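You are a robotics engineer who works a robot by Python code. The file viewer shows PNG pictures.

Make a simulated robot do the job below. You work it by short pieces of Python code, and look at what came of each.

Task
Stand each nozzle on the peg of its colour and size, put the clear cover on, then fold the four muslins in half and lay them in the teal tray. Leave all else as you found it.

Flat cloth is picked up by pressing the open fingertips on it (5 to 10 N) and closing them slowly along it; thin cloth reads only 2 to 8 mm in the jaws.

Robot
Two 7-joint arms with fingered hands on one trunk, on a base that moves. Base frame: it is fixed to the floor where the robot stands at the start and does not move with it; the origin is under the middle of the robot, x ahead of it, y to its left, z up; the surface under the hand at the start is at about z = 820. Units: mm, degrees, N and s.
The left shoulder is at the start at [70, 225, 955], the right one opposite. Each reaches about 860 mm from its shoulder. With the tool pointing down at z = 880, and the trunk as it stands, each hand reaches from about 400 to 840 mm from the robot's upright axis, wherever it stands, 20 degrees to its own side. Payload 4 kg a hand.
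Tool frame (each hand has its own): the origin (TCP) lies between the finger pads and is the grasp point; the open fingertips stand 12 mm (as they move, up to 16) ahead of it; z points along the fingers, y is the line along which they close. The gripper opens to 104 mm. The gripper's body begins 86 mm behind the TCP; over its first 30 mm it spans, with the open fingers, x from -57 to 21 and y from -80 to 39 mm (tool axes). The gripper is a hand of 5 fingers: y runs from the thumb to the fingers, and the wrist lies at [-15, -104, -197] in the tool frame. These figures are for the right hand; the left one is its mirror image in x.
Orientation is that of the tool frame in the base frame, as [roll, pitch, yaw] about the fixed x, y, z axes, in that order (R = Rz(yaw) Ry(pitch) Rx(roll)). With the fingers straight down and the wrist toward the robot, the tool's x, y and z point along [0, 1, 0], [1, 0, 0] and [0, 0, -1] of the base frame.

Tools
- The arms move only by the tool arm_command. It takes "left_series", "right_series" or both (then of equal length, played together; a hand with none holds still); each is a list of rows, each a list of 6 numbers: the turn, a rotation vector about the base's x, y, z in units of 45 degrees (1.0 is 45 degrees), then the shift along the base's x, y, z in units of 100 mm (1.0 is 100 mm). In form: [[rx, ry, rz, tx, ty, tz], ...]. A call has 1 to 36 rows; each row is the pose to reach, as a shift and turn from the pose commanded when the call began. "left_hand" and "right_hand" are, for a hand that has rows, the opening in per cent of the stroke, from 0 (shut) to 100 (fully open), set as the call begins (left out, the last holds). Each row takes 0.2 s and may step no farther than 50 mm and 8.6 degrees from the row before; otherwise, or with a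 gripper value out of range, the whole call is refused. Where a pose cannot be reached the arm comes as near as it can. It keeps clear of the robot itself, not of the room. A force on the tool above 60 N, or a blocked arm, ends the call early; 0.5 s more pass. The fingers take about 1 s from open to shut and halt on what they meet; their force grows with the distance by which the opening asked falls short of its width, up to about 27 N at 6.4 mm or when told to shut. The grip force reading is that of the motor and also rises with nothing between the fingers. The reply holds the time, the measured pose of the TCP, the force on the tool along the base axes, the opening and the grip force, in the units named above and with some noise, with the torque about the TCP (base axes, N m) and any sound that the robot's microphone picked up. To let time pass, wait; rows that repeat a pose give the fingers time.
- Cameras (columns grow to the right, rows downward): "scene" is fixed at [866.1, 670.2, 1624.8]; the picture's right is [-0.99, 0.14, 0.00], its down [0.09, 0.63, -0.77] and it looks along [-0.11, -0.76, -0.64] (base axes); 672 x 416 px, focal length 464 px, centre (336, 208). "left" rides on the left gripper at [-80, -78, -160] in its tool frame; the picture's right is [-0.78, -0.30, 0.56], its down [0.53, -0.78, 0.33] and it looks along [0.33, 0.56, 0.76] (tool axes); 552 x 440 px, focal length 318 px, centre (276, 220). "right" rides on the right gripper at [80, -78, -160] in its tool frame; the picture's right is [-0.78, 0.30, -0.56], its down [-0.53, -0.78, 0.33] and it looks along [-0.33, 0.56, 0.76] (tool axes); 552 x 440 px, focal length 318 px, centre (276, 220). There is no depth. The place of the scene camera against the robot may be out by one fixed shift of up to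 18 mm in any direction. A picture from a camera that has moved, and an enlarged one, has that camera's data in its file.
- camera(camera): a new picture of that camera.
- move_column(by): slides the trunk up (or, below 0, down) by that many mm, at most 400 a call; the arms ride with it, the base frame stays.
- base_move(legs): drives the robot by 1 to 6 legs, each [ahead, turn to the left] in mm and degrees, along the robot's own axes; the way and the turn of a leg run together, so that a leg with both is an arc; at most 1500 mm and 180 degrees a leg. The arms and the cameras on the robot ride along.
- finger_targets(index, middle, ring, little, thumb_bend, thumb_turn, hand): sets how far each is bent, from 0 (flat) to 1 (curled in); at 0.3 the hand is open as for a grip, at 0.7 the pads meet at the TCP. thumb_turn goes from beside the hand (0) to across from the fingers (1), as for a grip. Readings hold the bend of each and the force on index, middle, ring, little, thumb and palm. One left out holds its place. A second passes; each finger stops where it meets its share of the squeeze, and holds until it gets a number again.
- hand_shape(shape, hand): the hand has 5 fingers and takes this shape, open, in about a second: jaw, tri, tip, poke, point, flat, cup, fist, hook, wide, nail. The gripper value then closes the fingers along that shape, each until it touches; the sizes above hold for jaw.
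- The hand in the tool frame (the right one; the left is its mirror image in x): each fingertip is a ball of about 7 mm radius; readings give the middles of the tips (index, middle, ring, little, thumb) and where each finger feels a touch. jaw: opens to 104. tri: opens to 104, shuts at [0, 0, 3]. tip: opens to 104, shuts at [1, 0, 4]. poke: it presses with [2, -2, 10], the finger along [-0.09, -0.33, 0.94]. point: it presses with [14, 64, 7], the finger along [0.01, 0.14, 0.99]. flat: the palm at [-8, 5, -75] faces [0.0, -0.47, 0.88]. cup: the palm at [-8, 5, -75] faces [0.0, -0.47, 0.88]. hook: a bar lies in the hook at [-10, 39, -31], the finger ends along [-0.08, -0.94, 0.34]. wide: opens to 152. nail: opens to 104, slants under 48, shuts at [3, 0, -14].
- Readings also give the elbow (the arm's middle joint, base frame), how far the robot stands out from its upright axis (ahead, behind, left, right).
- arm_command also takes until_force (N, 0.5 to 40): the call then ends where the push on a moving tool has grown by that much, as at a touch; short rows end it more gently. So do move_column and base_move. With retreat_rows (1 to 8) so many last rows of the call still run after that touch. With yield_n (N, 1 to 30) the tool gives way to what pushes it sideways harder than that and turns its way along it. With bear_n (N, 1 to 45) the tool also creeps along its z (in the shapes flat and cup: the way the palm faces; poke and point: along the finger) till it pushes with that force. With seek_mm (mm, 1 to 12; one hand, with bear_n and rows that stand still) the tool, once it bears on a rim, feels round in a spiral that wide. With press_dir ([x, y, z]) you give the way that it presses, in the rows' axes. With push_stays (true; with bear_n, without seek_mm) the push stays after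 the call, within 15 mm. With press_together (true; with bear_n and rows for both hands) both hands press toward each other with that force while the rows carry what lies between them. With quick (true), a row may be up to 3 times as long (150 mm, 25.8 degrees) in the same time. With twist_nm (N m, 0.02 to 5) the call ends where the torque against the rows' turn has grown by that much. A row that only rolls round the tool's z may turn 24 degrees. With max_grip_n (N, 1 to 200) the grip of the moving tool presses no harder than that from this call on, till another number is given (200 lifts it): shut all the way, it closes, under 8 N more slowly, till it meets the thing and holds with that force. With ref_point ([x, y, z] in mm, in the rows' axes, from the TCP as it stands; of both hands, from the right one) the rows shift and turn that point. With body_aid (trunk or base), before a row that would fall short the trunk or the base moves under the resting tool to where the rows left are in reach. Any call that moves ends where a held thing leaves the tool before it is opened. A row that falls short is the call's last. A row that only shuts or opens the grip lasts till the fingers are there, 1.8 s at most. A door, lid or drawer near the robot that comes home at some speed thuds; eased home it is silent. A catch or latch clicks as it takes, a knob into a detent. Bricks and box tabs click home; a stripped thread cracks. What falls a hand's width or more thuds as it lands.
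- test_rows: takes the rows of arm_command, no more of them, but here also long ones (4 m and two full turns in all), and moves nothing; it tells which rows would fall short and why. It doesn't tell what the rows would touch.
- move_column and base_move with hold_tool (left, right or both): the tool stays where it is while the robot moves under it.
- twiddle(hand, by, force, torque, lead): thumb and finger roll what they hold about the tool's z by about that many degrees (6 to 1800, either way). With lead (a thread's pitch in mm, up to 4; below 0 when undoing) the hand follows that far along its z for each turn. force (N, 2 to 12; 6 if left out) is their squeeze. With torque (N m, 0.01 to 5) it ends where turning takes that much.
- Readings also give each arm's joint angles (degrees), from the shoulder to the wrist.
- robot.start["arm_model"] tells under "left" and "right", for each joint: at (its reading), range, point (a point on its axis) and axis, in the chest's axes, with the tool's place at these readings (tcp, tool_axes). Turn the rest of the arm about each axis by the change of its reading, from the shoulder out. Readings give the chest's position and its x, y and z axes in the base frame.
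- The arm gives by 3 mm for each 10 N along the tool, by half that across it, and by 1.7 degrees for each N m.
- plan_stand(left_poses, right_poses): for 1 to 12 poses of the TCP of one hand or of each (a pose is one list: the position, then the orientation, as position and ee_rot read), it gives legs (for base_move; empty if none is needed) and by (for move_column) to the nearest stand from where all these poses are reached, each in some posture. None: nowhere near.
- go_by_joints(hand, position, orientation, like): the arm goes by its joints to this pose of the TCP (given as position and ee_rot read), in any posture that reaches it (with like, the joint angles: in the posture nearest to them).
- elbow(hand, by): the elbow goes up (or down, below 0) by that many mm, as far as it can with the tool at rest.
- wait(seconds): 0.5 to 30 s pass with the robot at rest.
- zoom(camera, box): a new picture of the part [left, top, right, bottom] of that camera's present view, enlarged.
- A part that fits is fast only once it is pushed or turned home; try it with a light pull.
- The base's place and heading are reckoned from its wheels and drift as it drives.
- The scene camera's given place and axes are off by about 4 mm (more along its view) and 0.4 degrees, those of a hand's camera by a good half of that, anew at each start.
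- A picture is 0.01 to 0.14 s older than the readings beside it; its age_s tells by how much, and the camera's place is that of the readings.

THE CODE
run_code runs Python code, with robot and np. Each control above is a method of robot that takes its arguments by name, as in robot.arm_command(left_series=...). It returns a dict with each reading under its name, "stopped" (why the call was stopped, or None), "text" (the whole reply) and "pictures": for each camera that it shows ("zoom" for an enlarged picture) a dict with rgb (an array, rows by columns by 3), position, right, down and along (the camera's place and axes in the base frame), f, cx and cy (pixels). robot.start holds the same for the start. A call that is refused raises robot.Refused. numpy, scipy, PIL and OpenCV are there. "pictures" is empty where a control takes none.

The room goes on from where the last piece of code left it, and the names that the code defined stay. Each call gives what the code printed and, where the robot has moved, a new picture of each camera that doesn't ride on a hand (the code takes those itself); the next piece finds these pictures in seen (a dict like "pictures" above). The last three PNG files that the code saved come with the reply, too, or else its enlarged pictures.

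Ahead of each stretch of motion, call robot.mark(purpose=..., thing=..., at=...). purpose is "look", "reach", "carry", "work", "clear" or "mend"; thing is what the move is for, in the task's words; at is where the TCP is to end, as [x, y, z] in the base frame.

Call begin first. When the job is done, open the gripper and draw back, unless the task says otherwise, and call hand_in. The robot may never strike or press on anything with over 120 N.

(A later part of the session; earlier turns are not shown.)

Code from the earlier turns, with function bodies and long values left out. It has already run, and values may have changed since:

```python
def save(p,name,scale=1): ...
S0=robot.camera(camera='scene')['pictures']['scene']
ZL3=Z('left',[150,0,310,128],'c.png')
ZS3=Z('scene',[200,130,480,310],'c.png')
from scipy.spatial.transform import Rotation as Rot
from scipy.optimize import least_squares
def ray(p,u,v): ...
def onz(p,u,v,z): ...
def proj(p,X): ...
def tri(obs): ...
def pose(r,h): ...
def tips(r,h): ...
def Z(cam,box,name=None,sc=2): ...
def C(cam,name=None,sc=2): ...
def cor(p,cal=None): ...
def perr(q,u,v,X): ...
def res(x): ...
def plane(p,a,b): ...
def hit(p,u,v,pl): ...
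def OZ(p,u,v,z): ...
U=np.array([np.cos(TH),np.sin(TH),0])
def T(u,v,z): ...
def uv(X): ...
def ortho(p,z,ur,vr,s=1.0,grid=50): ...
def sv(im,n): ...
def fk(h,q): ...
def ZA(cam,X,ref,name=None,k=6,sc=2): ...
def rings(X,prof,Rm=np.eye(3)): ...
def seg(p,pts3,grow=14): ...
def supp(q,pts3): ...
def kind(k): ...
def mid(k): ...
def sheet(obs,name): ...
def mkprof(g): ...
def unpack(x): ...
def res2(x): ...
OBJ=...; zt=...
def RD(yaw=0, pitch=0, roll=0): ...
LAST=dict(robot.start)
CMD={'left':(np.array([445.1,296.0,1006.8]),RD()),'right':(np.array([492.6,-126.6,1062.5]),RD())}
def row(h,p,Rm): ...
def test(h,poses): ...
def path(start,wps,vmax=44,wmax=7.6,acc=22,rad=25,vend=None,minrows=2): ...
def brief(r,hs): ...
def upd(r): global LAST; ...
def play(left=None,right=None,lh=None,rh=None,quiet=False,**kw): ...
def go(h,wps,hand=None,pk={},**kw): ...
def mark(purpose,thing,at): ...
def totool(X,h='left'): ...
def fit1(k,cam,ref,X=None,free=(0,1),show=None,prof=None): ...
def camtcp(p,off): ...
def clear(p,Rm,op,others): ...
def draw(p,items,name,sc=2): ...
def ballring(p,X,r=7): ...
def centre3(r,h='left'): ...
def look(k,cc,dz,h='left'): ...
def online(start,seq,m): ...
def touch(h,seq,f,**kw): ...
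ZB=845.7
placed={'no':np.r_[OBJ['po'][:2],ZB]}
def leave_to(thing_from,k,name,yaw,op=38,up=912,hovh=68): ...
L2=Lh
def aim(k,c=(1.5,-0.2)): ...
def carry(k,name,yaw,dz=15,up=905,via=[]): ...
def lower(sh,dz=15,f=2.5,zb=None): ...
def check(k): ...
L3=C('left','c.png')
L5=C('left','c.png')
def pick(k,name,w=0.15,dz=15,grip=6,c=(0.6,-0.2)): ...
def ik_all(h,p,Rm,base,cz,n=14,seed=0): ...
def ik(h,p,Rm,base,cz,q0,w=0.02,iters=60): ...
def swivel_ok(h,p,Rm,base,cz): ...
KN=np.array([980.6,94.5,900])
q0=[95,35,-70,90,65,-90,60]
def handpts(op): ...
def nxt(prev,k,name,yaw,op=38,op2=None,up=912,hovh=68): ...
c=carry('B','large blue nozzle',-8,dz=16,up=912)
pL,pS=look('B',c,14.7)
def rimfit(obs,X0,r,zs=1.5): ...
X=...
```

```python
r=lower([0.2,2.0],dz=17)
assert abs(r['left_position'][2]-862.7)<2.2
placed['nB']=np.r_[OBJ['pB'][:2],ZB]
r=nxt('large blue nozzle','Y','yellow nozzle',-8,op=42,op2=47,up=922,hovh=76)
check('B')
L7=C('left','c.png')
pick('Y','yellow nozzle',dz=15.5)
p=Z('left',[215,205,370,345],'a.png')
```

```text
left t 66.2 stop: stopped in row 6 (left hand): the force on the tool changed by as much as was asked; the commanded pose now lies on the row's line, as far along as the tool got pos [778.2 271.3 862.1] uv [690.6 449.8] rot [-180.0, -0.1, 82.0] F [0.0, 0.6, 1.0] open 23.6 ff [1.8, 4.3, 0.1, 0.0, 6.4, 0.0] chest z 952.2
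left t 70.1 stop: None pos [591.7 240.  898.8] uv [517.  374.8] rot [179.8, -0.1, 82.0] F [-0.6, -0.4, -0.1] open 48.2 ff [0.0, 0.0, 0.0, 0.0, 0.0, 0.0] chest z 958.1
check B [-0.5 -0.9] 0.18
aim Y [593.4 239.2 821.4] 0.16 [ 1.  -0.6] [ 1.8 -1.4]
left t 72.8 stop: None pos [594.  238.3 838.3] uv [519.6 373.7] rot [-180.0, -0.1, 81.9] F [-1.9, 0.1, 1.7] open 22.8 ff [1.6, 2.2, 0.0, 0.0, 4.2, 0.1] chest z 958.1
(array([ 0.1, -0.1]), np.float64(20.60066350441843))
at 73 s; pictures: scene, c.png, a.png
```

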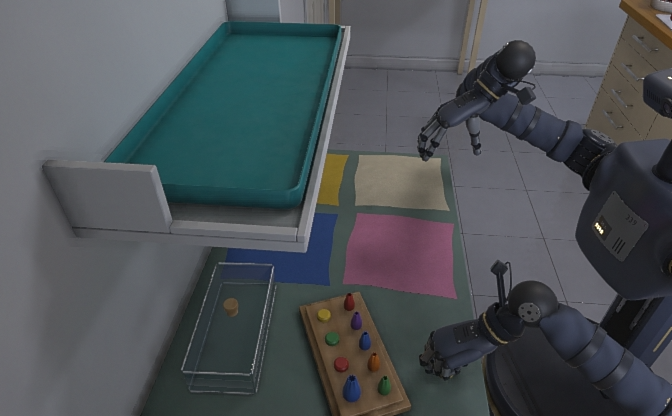

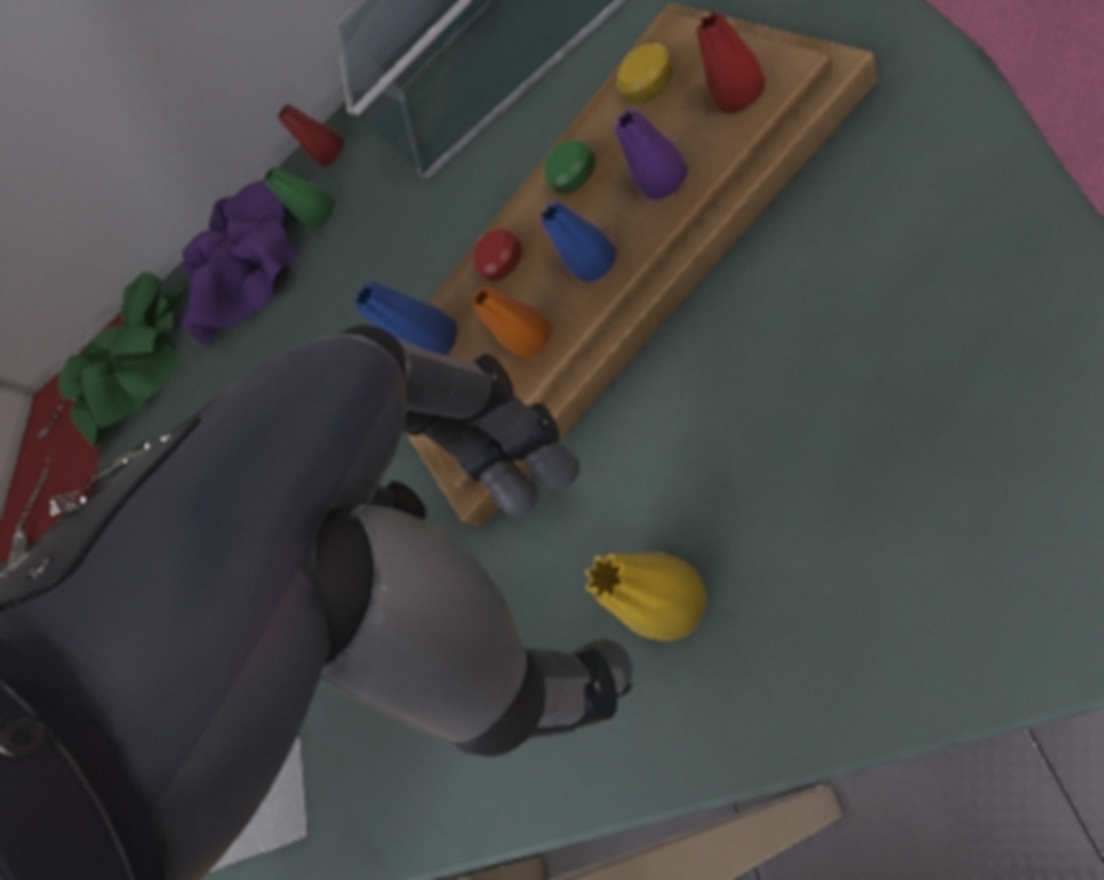

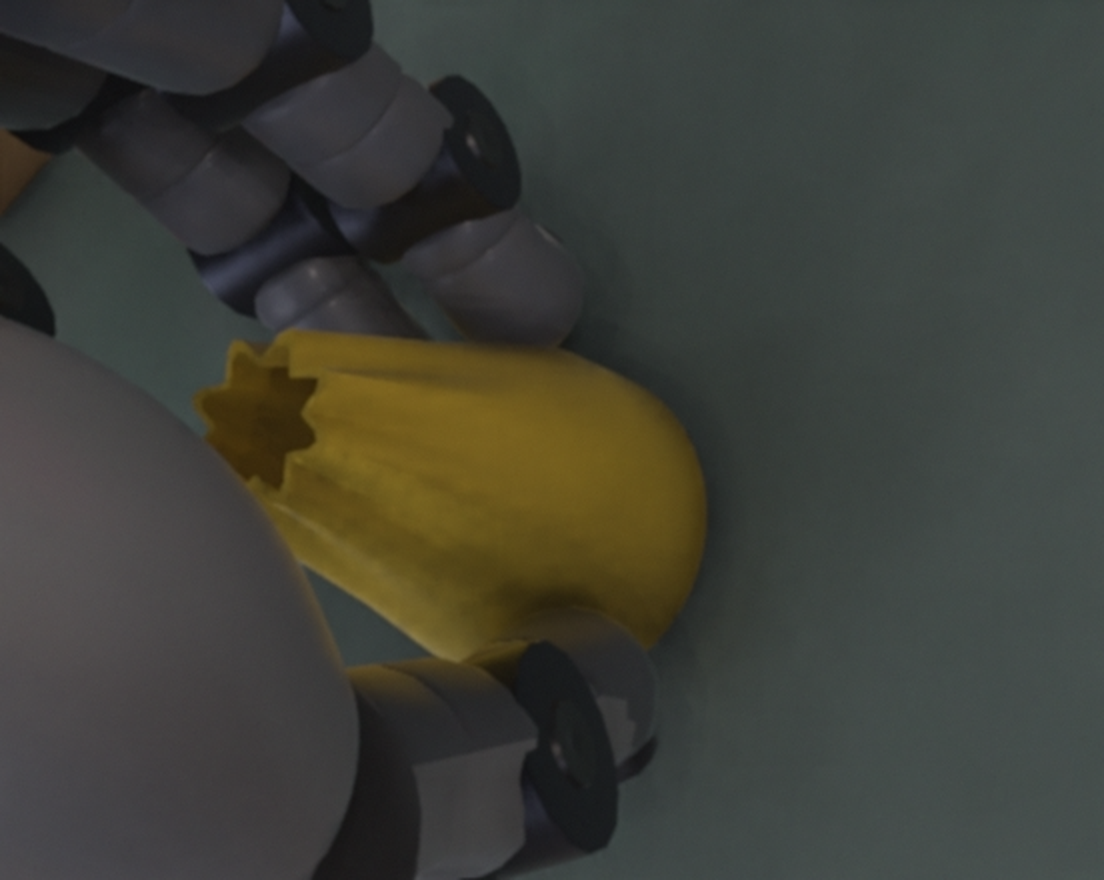

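```python
tasks={'Ypeg':(OBJ['pY']+[0,0,4],RD(-8)),'Gpeg':(OBJ['pG']+[0,0,4],RD(-10)),'Rpeg':(OBJ['pR']+[0,0,4],RD(-10)),'Rpeg+':(OBJ['pR']+[0,0,75],RD(-10)),
       'G':(OBJ['nG']+[0,0,15],RD(-20)),'R':(OBJ['nR']+[0,0,15],RD(-5)),'R+':(OBJ['nR']+[0,0,90],RD(-5)),'knob':(KN,RD(-25,20)),'cov':(np.array([763,180,1000]),RD(-5,20))}
for u,v,hd,cz in ((205,130,-30,955),(205,130,-30,1040),(205,160,-28,955),(205,160,-28,1040),(215,160,-24,955),(215,160,-24,1040)):
    b=T(u,v,0);base=(b[0],b[1],hd);out=[]
    for k,(X,Rm) in tasks.items():
        q,err,P,mg=ik('left',X,Rm,base,cz,q0,iters=40)
        out.append(f'{k} {(mg.min() if err<1 else -err):.0f}/z{P[3][2]:.0f}')
    print(u,v,hd,cz,round(swivel_ok('left',*tasks['R+'],base,cz)),*out)
```

```text
205 130 -30 955 619 Ypeg 20/z985 Gpeg 15/z966 Rpeg 13/z964 Rpeg+ 15/z972 G 46/z951 R 44/z959 R+ 36/z997 knob 45/z951 cov 8/z1000
205 130 -30 1040 603 Ypeg 17/z1030 Gpeg 12/z1033 Rpeg 9/z1051 Rpeg+ 12/z1049 G 58/z1016 R 47/z1010 R+ 45/z1039 knob 43/z1012 cov -13/z1053
205 160 -28 955 614 Ypeg 22/z1002 Gpeg 17/z978 Rpeg 13/z964 Rpeg+ 15/z988 G 46/z950 R 46/z958 R+ 39/z997 knob 46/z951 cov 9/z1031
205 160 -28 1040 598 Ypeg 19/z1036 Gpeg 13/z1028 Rpeg 9/z1036 Rpeg+ 12/z1046 G 57/z1011 R 49/z1008 R+ 47/z1039 knob 44/z1006 cov -5/z1072
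215 160 -24 955 615 Ypeg 23/z1011 Gpeg 17/z987 Rpeg 13/z969 Rpeg+ 17/z1000 G 45/z949 R 46/z959 R+ 38/z999 knob 48/z952 cov 10/z1047
215 160 -24 1040 600 Ypeg 20/z1040 Gpeg 14/z1029 Rpeg 10/z1030 Rpeg+ 12/z1049 G 56/z1006 R 49/z1007 R+ 47/z1040 knob 45/z1002 cov 0/z1085
at 73 s; pictures: none, as the robot has not moved
```

```python
def RZ(a): return Rot.from_euler('z',a,degrees=True).as_matrix()
def drive(legs,**kw):
    b0=np.array(LAST['robot x, y, heading']);c0=np.array(LAST['chest position']);A0=np.array(LAST['chest axes']).T
    r=upd(robot.base_move(legs=legs,**kw))
    c1=np.array(r['chest position']);A1=np.array(r['chest axes']).T
    dh=np.degrees(np.arctan2(A1[1,0],A1[0,0])-np.arctan2(A0[1,0],A0[0,0]))
    for h in CMD:
        p,Rm=CMD[h];q=RZ(dh)@(p-np.r_[c0[:2],0])+np.r_[c1[:2],0];CMD[h]=(q,RZ(dh)@Rm)
        print(h,'cmd',q,'read',r[h+'_position'],r[h+'_ee_rot'])
    print('stop',r['stopped'],r['robot x, y, heading'],'chest',c1,uv(c1),np.degrees(np.arctan2(A1[1,0],A1[0,0])).round(2),'t',r['clock'])
    return r
b=T(210,160,0);hd=-26
pc=RZ(-hd)@(OBJ['pY']-b);pc[2]=925
mark('carry','yellow nozzle',OBJ['pY']+[0,0,5])
p,Rc=CMD['left']
r=go('left',[(p+[-5,0,55],Rc),(pc,RD(-8-hd))])
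a=np.degrees(np.arctan2(b[1],b[0]))
r=drive([[0,a],[float(np.linalg.norm(b)),0],[0,hd-a]])
L8=C('left','a.png')
```

```text
left t 74.6 stop: None pos [508.2 241.  924.7] uv [435.7 355.7] rot [179.8, 0.2, 108.1] F [0.1, -0.5, -0.2] open 22.4 ff [3.1, 3.4, 0.1, 0.0, 6.3, 0.1] chest z 955.0
left cmd [806.6 101.6 925. ] read [805.7, 101.1, 926.2] [180.0, 0.0, 82.2]
right cmd [ 632.2 -222.5 1062.5] read [631.5, -221.1, 1061.4] [-180.0, 0.0, 64.2]
stop None [241.9, 107.6, -26.0] chest [244.  106.6 955. ] [211.4 161.9 955. ] -25.89 t 80.0
at 80 s; pictures: scene, a.png
```

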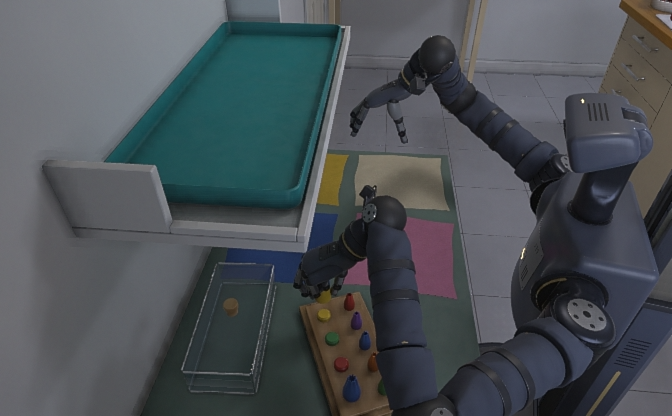

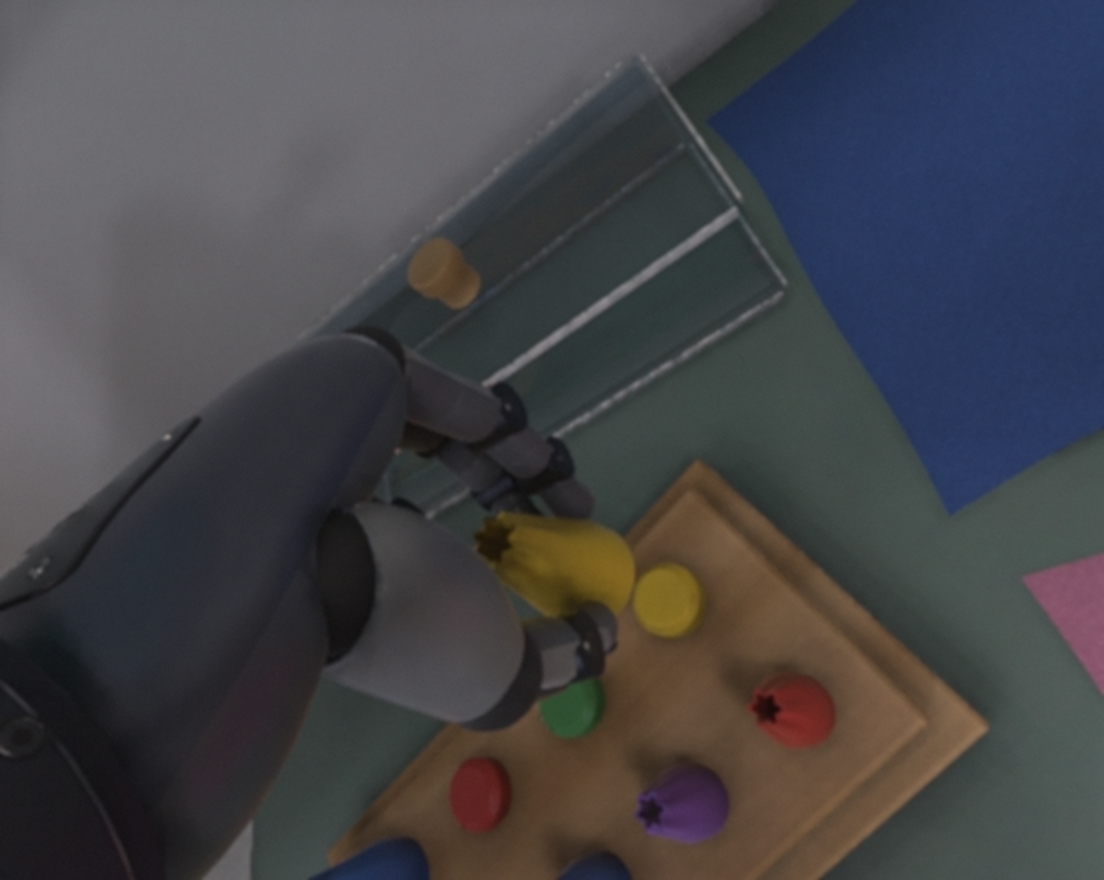

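```python
sh=[];ref={'pY':OBJ['pY'],'pR':OBJ['pR']}
for k in ('nr','np'):
    ref[k]=fit1(k,'scene',S0,X=placed[k])[0]
for k,Xw in ref.items():
    X,e=fit1(k,'left',L8,X=Xw,show=sh);X,e=fit1(k,'left',L8,X=X);print(k,X,(X-Xw)[:2],round(e,2))
for k in ('pY','pG','pR'):
    X,e=fit1(k,'scene',S0);print('scene',k,(X-OBJ[k])[:2],round(e,2))
print('blueNL',OZ(L8,950/2,515/2,zt+1),OZ(ZS3,626/2,720/2,zt+1),'pinkFL',OZ(L8,1023/2,578/2,zt+1),OZ(ZS3,686/2,711/2,zt+1))
sheet(sh,'c.png')
pL,pS=look('Y',np.array([0.1,-0.1]),16.5)
ZK=ZA('left',KN,L8,k=4);ZB1=Z('left',[300,210,510,400]);ZCV=Z('left',[200,15,410,200])
```

```text
pY [805.4 101.1 856.9] [1. 2.] 0.15
pR [787.2 214.6 856.9] [0.7 1.6] 0.21
nr [750.4  83.1 845.7] [1. 2.] 0.39
np [744.  131.  845.7] [0.9 2.1] 0.38
scene pY [ 0.1 -0. ] 0.14
scene pG [-0.  -0.2] 0.19
scene pR [ 0.  -0.2] 0.11
blueNL [779.5   3.  822.4] [778.5  -0.2 822.4] pinkFL [750.8   1.  822.4] [749.   -1.5 822.4]
base [805.8 101.8 908.8] peg [804.5  99.  856.9]
at 80 s; pictures: c.png, a.png, b.png
```

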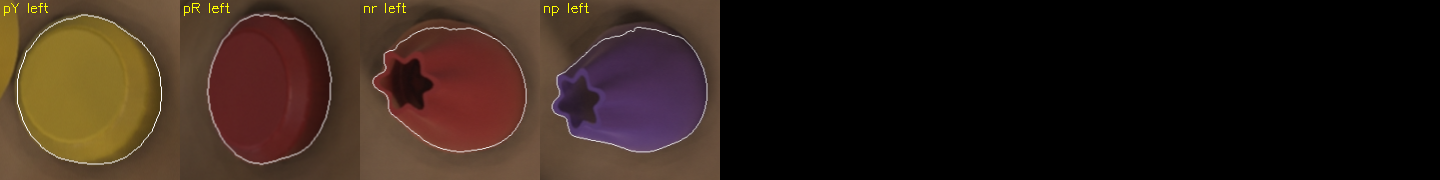

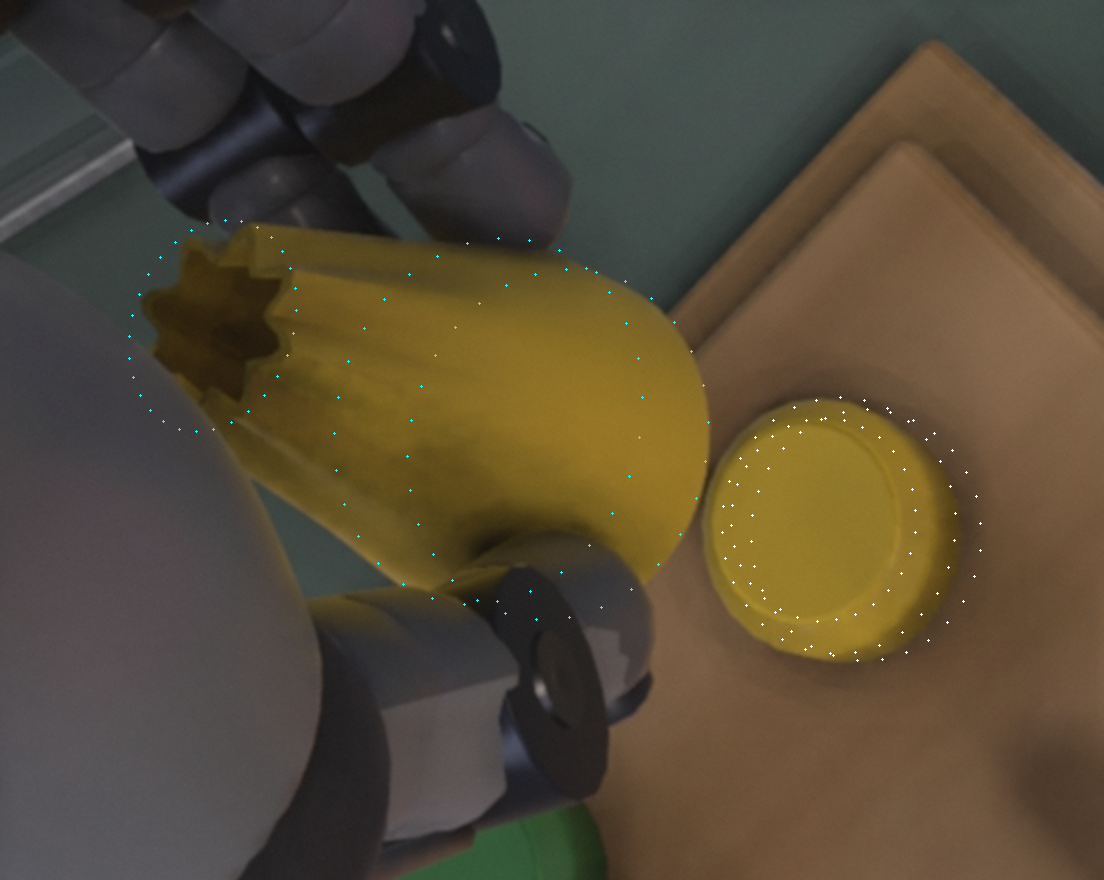

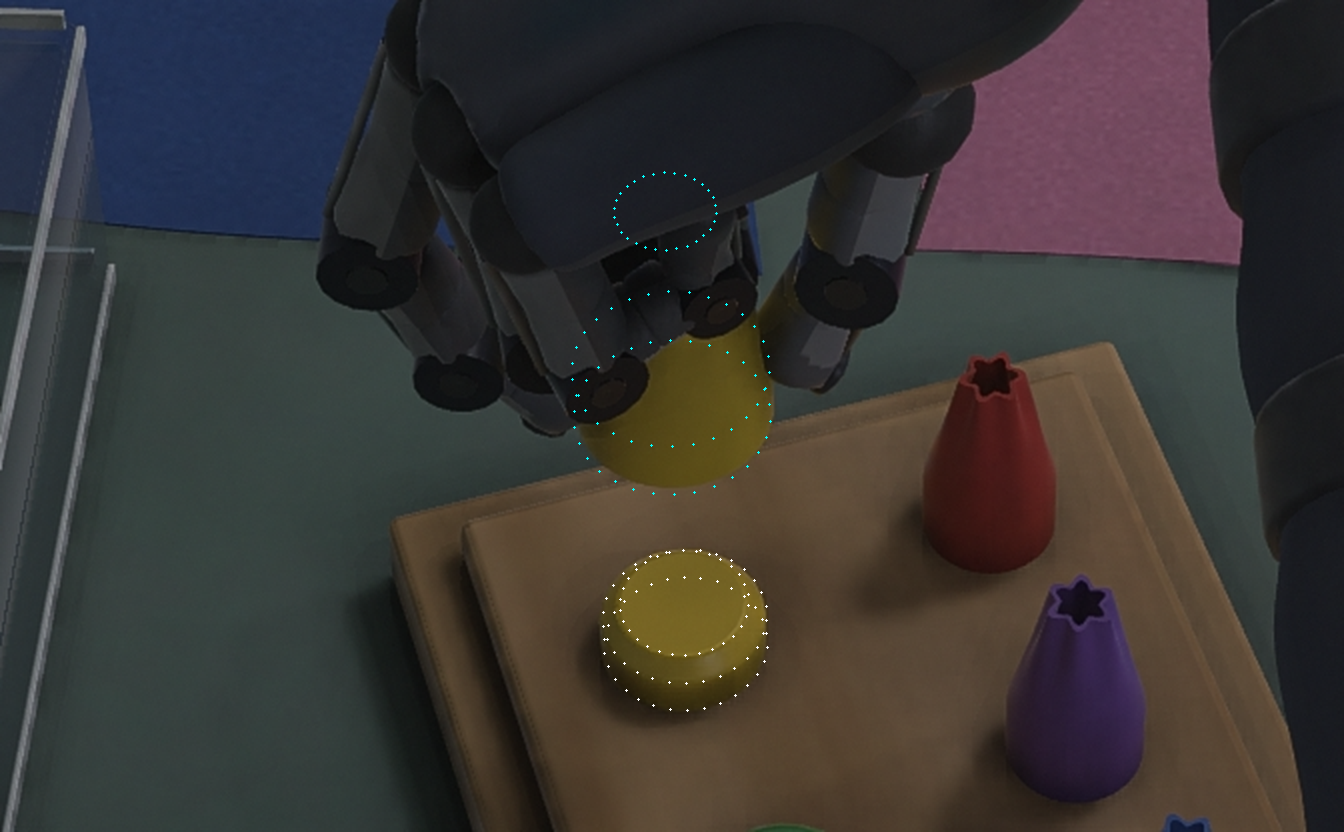

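```python
ODO=[0.0,np.zeros(3)]
def W(X): return np.asarray(X,float)@RZ(ODO[0]).T+ODO[1]
def fixpic(p):
    if p['cam']!='scene':
        p['position']=W(p['position'])
        for k in ('right','down','along'): p[k]=RZ(ODO[0])@np.asarray(p[k])
    return p
def Z(cam,box,name=None,sc=2):
    p=robot.zoom(camera=cam,box=[float(b) for b in box])['pictures']['zoom'];p['cam']=cam
    if name: save(p,name,sc)
    return fixpic(p)
def C(cam,name=None,sc=2):
    p=robot.camera(camera=cam)['pictures'][cam];p['cam']=cam
    if name: save(p,name,sc)
    return fixpic(p)
def upd(r):
    global LAST,RAW
    RAW=r;r=dict(r)
    for k in ('left_position','right_position','left_elbow','right_elbow','chest position'): r[k]=np.round(W(r[k]),1)
    for h in ('left','right'):
        e=list(r[h+'_ee_rot']);e[2]=round(e[2]+ODO[0],2);r[h+'_ee_rot']=e
    r['chest axes']=np.array(r['chest axes'])@RZ(ODO[0]).T
    LAST=r;return r
def row(h,p,Rm):
    p0,R0_=CMD[h];A=RZ(-ODO[0])
    return [float(x) for x in np.r_[A@Rot.from_matrix(Rm@R0_.T).as_rotvec()/np.radians(45),A@(np.asarray(p)-p0)/100]]
def reodo(dyaw,dt,pics=()):
    """world correction: X -> RZ(dyaw)X+dt"""
    ODO[1]=RZ(dyaw)@ODO[1]+dt;ODO[0]+=dyaw
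    for h in CMD: CMD[h]=(RZ(dyaw)@CMD[h][0]+dt,RZ(dyaw)@CMD[h][1])
    for p in pics:
        p['position']=RZ(dyaw)@p['position']+dt
        for k in ('right','down','along'): p[k]=RZ(dyaw)@np.asarray(p[k])
    upd(RAW)
RAW=LAST
CMD['left']=(np.array([806.0,101.4,925.3]),RD(-7.85))
reodo(0,np.array([-1.0,-2.0,0]),[L8,ZK,ZB1,ZCV])
p,Rm=CMD['left']
go('left',[(np.r_[p[:2]+[-0.4,-0.7],881],Rm)],pk=dict(vmax=22))
pL,pS=look('Y',np.array([0.1,-0.1]),16.5)
```

```text
left t 81.1 stop: None pos [804.  101.  881.4] uv [756.4 290.7] rot [-179.9, 0.0, 82.2] F [0.9, 0.6, 0.2] open 21.8 ff [3.0, 3.7, 0.1, 0.0, 6.1, 0.0] chest z 955.0
base [804.  101.5 865.1] peg [804.5  99.  856.9]
at 81 s; pictures: scene, a.png, b.png
```

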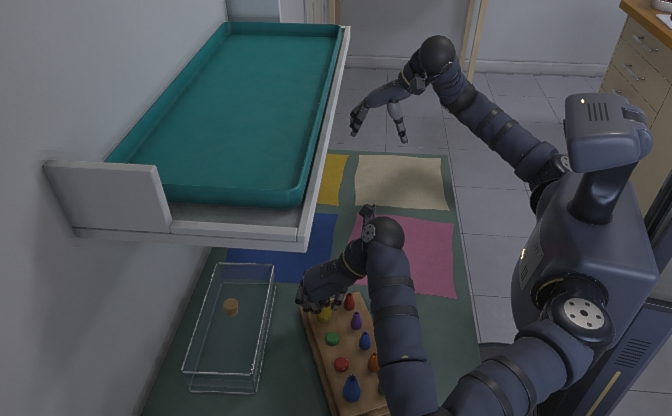

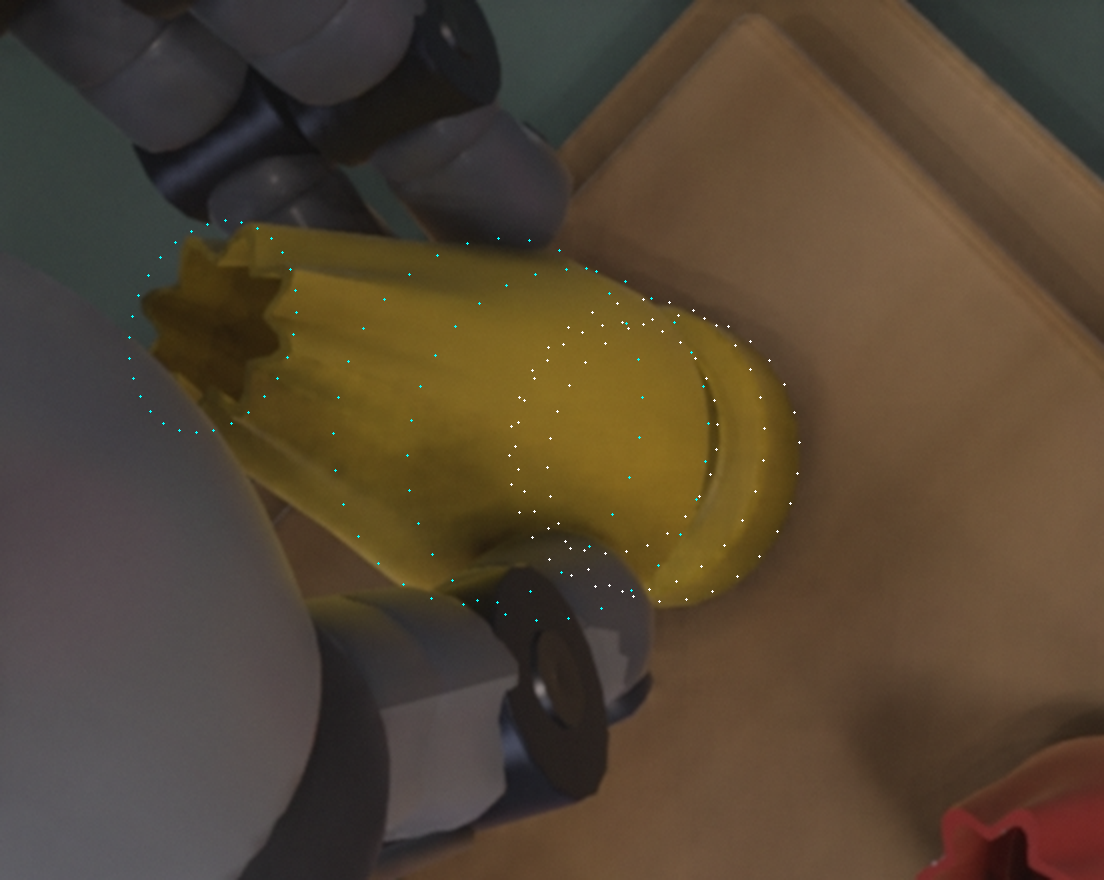

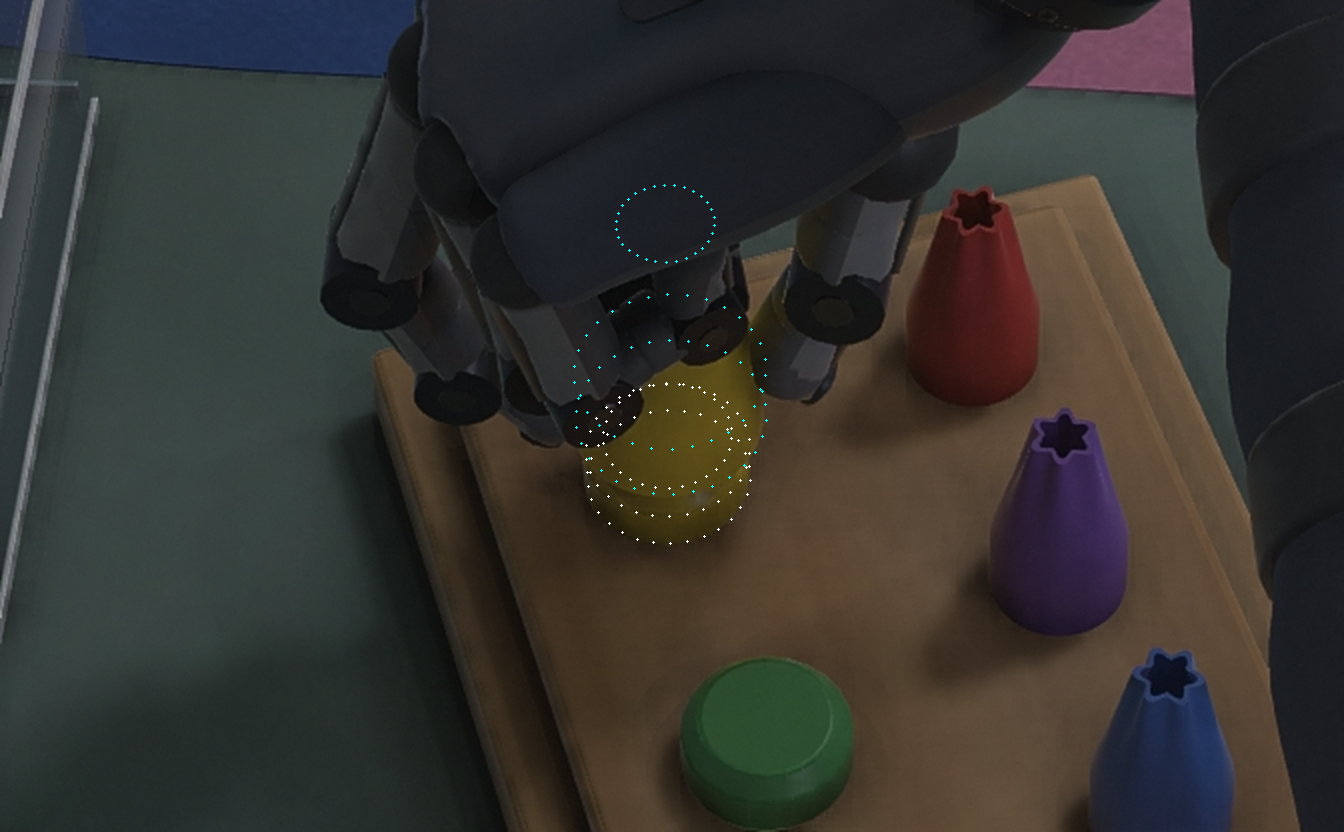

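```python
r=lower([0.4,-1.9],dz=16.5)
placed['nY']=np.r_[OBJ['pY'][:2],ZB]
# purple cloth outline, from earlier pictures
sv(ortho(L5,zt+15,(820,1080),(480,800),3,50),'a.png')
sv(ortho(c if False else ZL3,zt+15,(820,1080),(480,800),3,50),'b.png')
print('G',uv(tri([(cor(L5),450/2,50/2),(cor(ZL3),228,128),(cor(L2),151/2,312/2),(cor(L3),291/2,181/2)])[0]))
print('R',uv(tri([(cor(ZL3),246,40),(cor(L2),162/2,252/2),(cor(L3),297/2,118/2),(cor(L7),283/2,111/2)])[0]))
```

```text
left t 83.0 stop: stopped in row 6 (left hand): the force on the tool changed by as much as was asked; the commanded pose now lies on the row's line, as far along as the tool got pos [806.1  98.  863.8] uv [759.2 288.2] rot [180.0, 0.0, 82.3] F [0.0, 2.1, 0.2] open 21.8 ff [2.6, 3.9, 0.1, 0.0, 6.0, 0.0] chest z 954.9
G [928.9 561.8 869.7]
R [1000.5  546.4  869.2]
at 83 s; pictures: scene, a.png, b.png
```

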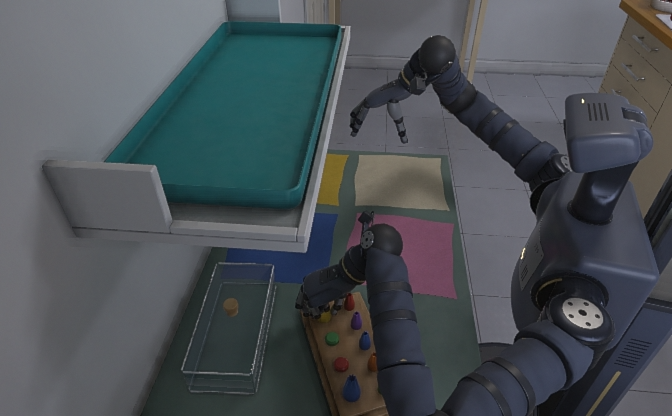

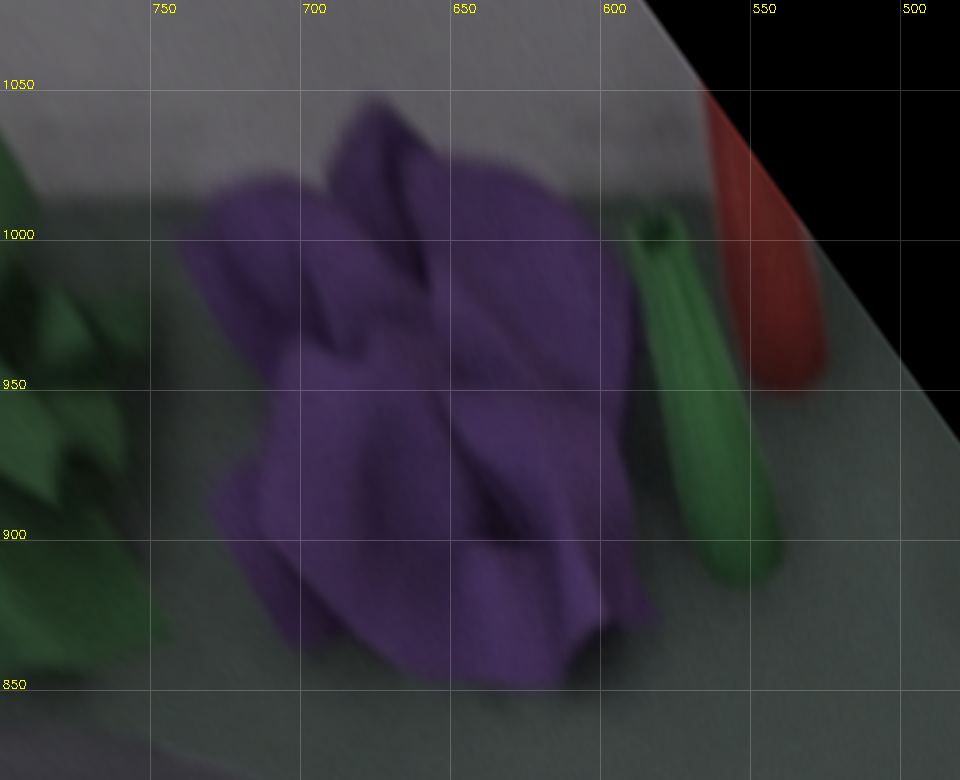

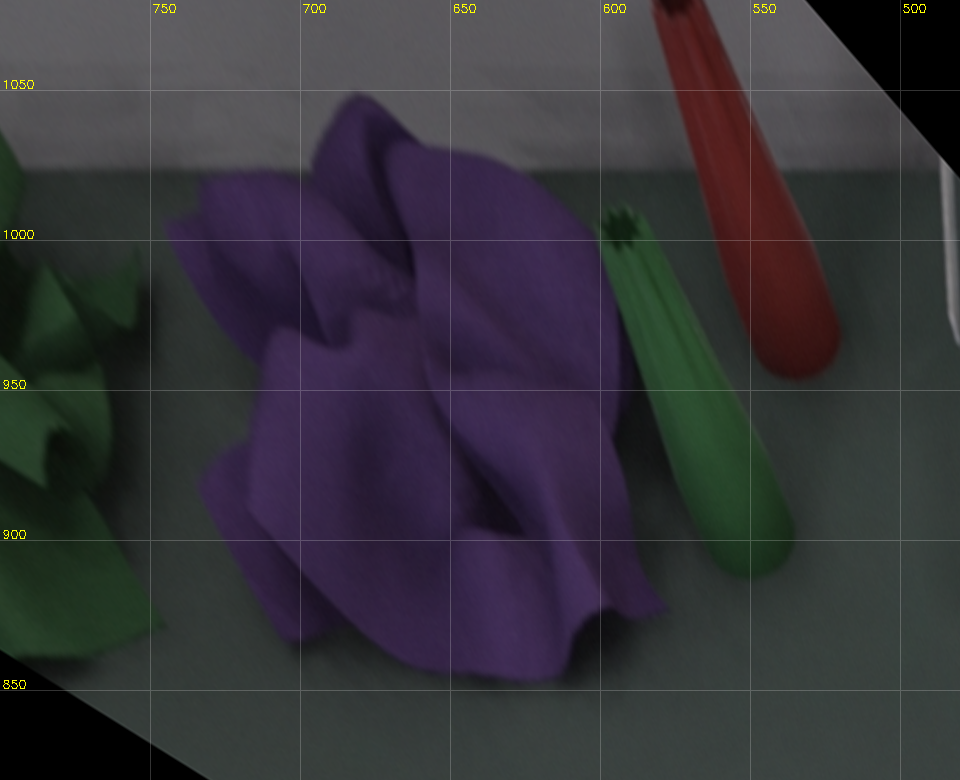

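```python
OBJ['nR']=T(999,546,zt);OBJ['nG']=T(928,561.5,zt)
n=OBJ['nR'];Rn=RD(24);p,Rc=CMD['left']
print(clear(n+[0,0,15.5],Rn,46,{'nG':OBJ['nG']}),uv(n+handpts(46)@Rn.T)[:,0].max()+9.5)
wps=[(T(830,500,918),RD(8)),(n-U*12+[0,0,84],Rn),(n-U*4+[0,0,72],Rn)]
test('left',[(np.r_[p[:2],914],Rc)]+wps+[(n+[0,0,15],Rn)])
mark('clear','yellow nozzle',[p[0],p[1],916])
play(left=[(p,Rc)]+path((p,Rc),[(np.r_[p[:2],916],Rc)],vend=20),lh=42,quiet=True)
mark('reach','large red nozzle',n+[0,0,15])
r=go('left',wps,hand=45,pk=dict(rad=60))
print(r['left_elbow'],r['left_joint angles'])
check('Y')
L9=C('left','a.png');s=aim('R');print(CMD['left'][0],fit1('nG','left',L9))
```

```text
(30.5, 'nG') 1053.7182225098995
every row is in reach
left fingertips at the last pose, as now bent (base frame): [[1120.0, 292.0, 832.0], [1114.0, 309.0, 832.0], [1087.0, 315.0, 901.0], [1081.0, 325.0, 906.0], [1082.0, 285.0, 833.0]]
left t 88.4 stop: None pos [1095.7  293.5  892.7] uv [993.5 547.4] rot [-180.0, 0.2, 114.0] F [0.0, -0.8, 0.7] open 45.0 ff [0.1, 0.1, 0.1, 0.0, 0.0, 0.1] chest z 955.2
[719.1 368.2 988.4] [96.8, 44.6, -71.4, 44.5, 49.6, -83.7, 44.9]
check Y [ 0.4 -0.7] 0.24
aim R [1096.7  291.9  821.4] 0.29 [ 1.6 -1.4] [ 5.8 -4. ]
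[1096.8  291.8  893.4] (array([1034.5,  323.4,  821.4]), 0.5152659349132578)
at 88 s; pictures: scene, a.png
```

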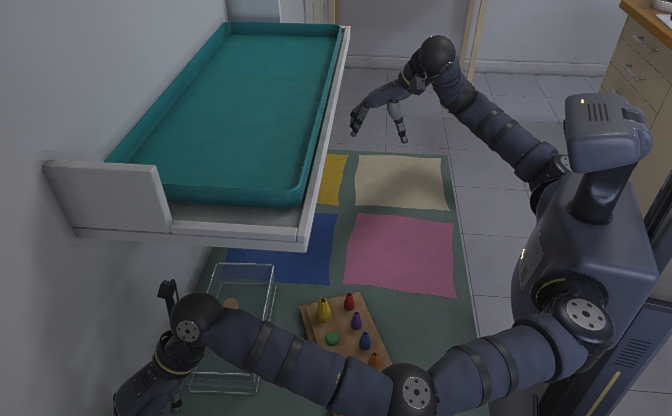

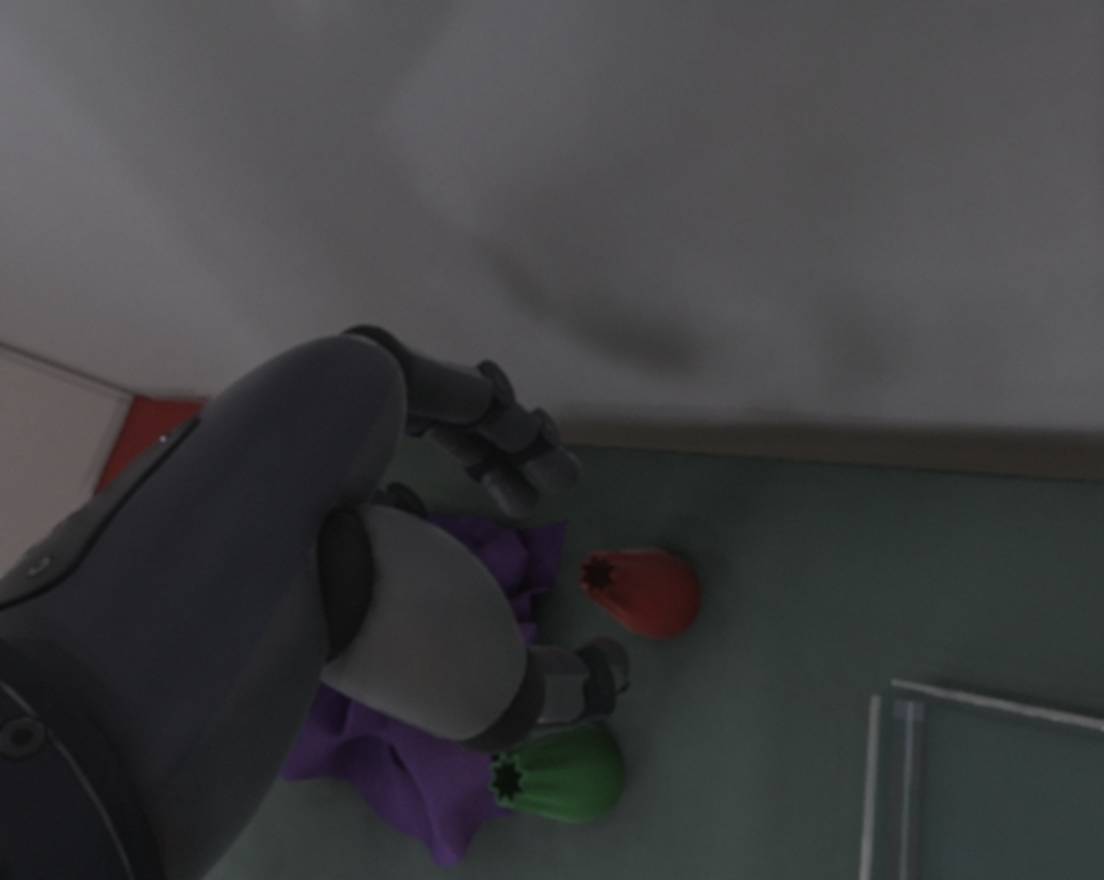

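```python
OBJ['nR']=np.array([1097.2,291.8,zt]);OBJ['nG']=np.array([1034.8,323.2,zt])
print('cloth corner',uv(OZ(L9,565/2,522/2,zt+5)),uv(OZ(L9,555/2,580/2,zt+5)),'mid tip',uv(OBJ['nR']+RD(24)@[9.5,30,0]))
pick('R','large red nozzle',dz=16,c=(0.4,-0.1))
def carryL(k,name,yaw,via,up=919,dz=16.5):
    c=np.r_[centre3(LAST)[0]*0.7+np.array([0.3,0])*0.3,0];Rn=RD(yaw);p,Rc=CMD['left']
    hov=OBJ['p'+k]+[0,0,dz+8]-Rn@c
    mark('carry',name,hov-[0,0,19])
    r=go('left',[(np.r_[p[:2],up-12],Rc)]+via+[(np.r_[hov[:2],up],Rn),(hov,Rn)],pk=dict(rad=22))
    c=centre3(r)[0]*0.5+c[:2]*0.5;print(centre3(r),CMD['left'][0]);global pL,pS;pL,pS=look(k,c,dz-0.3)
    return c
c=carryL('R','large red nozzle',-14,[(T(880,510,917),RD(12))],up=922)
```

```text
cloth corner [1016.4  595.3  826.4] [991.5 593.3 826.4] mid tip [1013.2  572.1  821.4]
aim R [1096.7  291.9  821.4] 0.29 [ 1.1 -0.4] [ 1.8 -2. ]
left t 90.9 stop: None pos [1098.4  292.7  837.3] uv [996.3 547.3] rot [-180.0, 0.2, 114.0] F [0.3, 0.3, 0.5] open 22.1 ff [3.6, 1.7, 0.0, 0.0, 5.4, 0.0] chest z 955.2
(array([ 3.4, -1.4]), np.float64(21.179577621793385))
left t 93.9 stop: None pos [786.2 210.4 881.3] uv [712.9 392.6] rot [179.8, 0.0, 75.9] F [0.1, -0.5, -0.1] open 20.9 ff [4.5, 2.6, 0.0, 0.1, 6.2, 0.1] chest z 952.1
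(array([ 2.1, -0.3]), np.float64(20.37612059197591)) [786.9 210.4 881.4]
base [786.6 213.3 865.1] peg [786.5 213.  856.9]
at 94 s; pictures: scene, a.png, b.png
```

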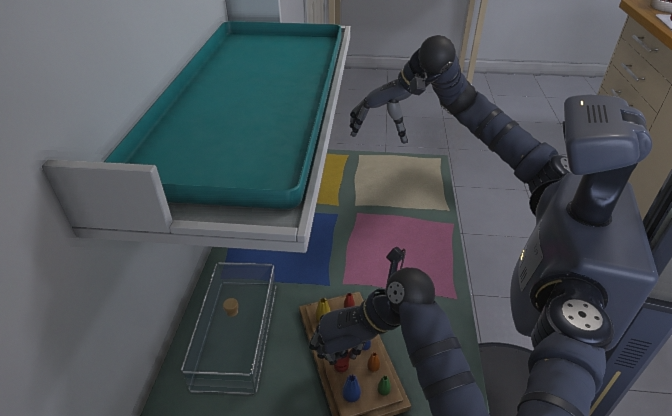

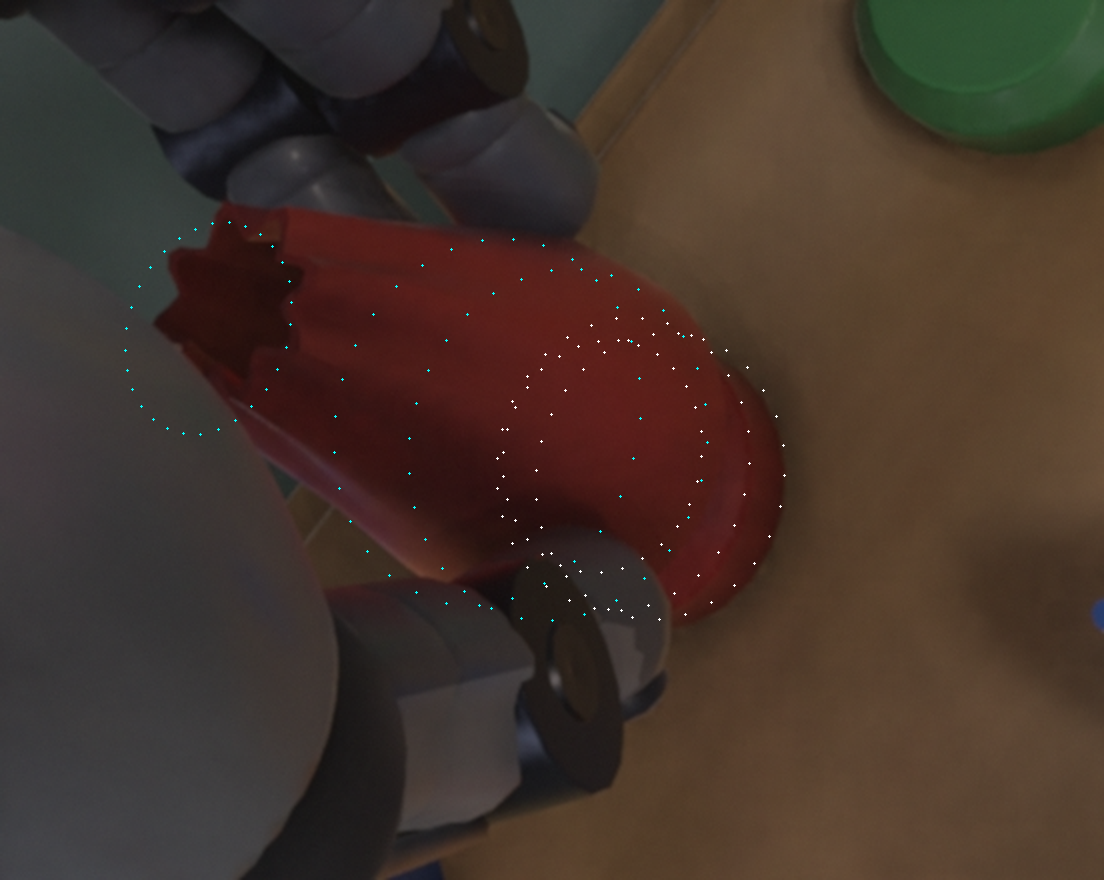

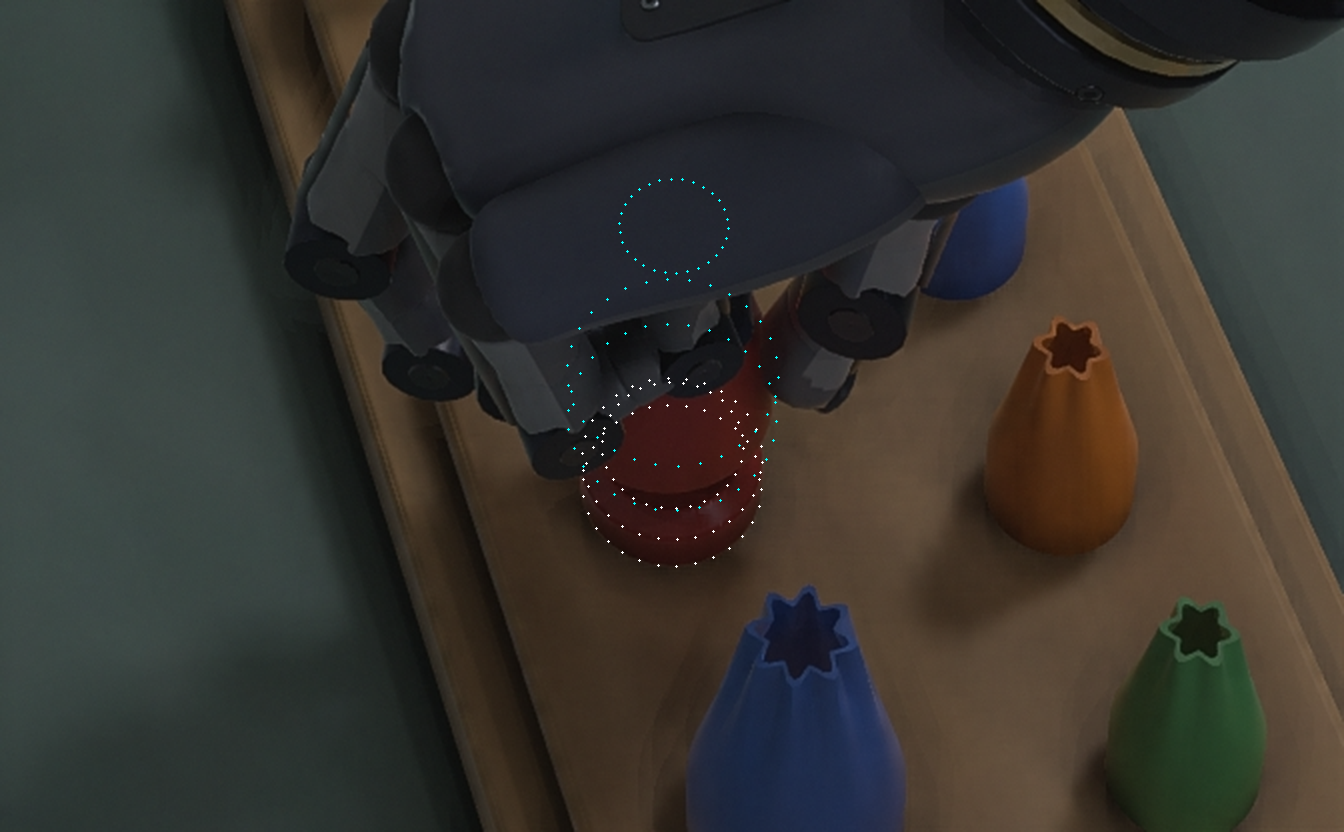

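```python
X=rimfit([(pL,[(727,420),(716,355),(690,305),(712,510)]),(pS,[(766,432),(735,473),(672,493),(615,478)])],np.array([786.6,212,865.]),15.8)
d=(OBJ['pR']-X)[:2];print(d)
r=lower(d*0.9,dz=16.2)
assert abs(r['left_position'][2]-861.7)<2.4
placed['nR']=np.r_[OBJ['pR'][:2],ZB]
n=OBJ['nG'];Rn=RD(-10);p,Rc=CMD['left']
mark('clear','large red nozzle',[p[0],p[1],916])
play(left=[(p,Rc)]+path((p,Rc),[(np.r_[p[:2],917],Rc)],vend=20),lh=41,quiet=True)
mark('reach','large green nozzle',n+[0,0,15])
r=go('left',[(np.r_[(n*0.8+p*0.2)[:2],917],Rn),(n+[0,0,73],Rn)],hand=45,pk=dict(rad=40))
check('R')
L10=C('left','a.png');s=aim('G');print(CMD['left'][0])
```

```text
rim [786.3 210.7 865.5] [-0.1 -0.3 -0.3  0.7 -0.5 -0.2  0.   0.   0.1]
[0.2 2.4]
left t 95.9 stop: stopped in row 6 (left hand): the force on the tool changed by as much as was asked; the commanded pose now lies on the row's line, as far along as the tool got pos [785.7 213.6 861.3] uv [711.7 395.6] rot [179.8, 0.0, 75.9] F [0.8, -0.6, 1.2] open 20.9 ff [4.9, 2.6, 0.0, 0.0, 6.4, 0.0] chest z 958.4
left t 100.3 stop: None pos [1034.1  322.8  895.9] uv [926.7 561.1] rot [-179.9, 0.0, 79.8] F [-0.4, -0.1, 0.1] open 46.0 ff [0.1, 0.0, 0.0, 0.1, 0.0, 0.0] chest z 958.6
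check R [ 0.3 -0.2] 0.27
aim G [1035.2  323.3  821.4] 0.26 [1.  0.3] [ 0.6 -1.1]
[1034.8  323.2  894.4]
at 100 s; pictures: scene, a.png
```

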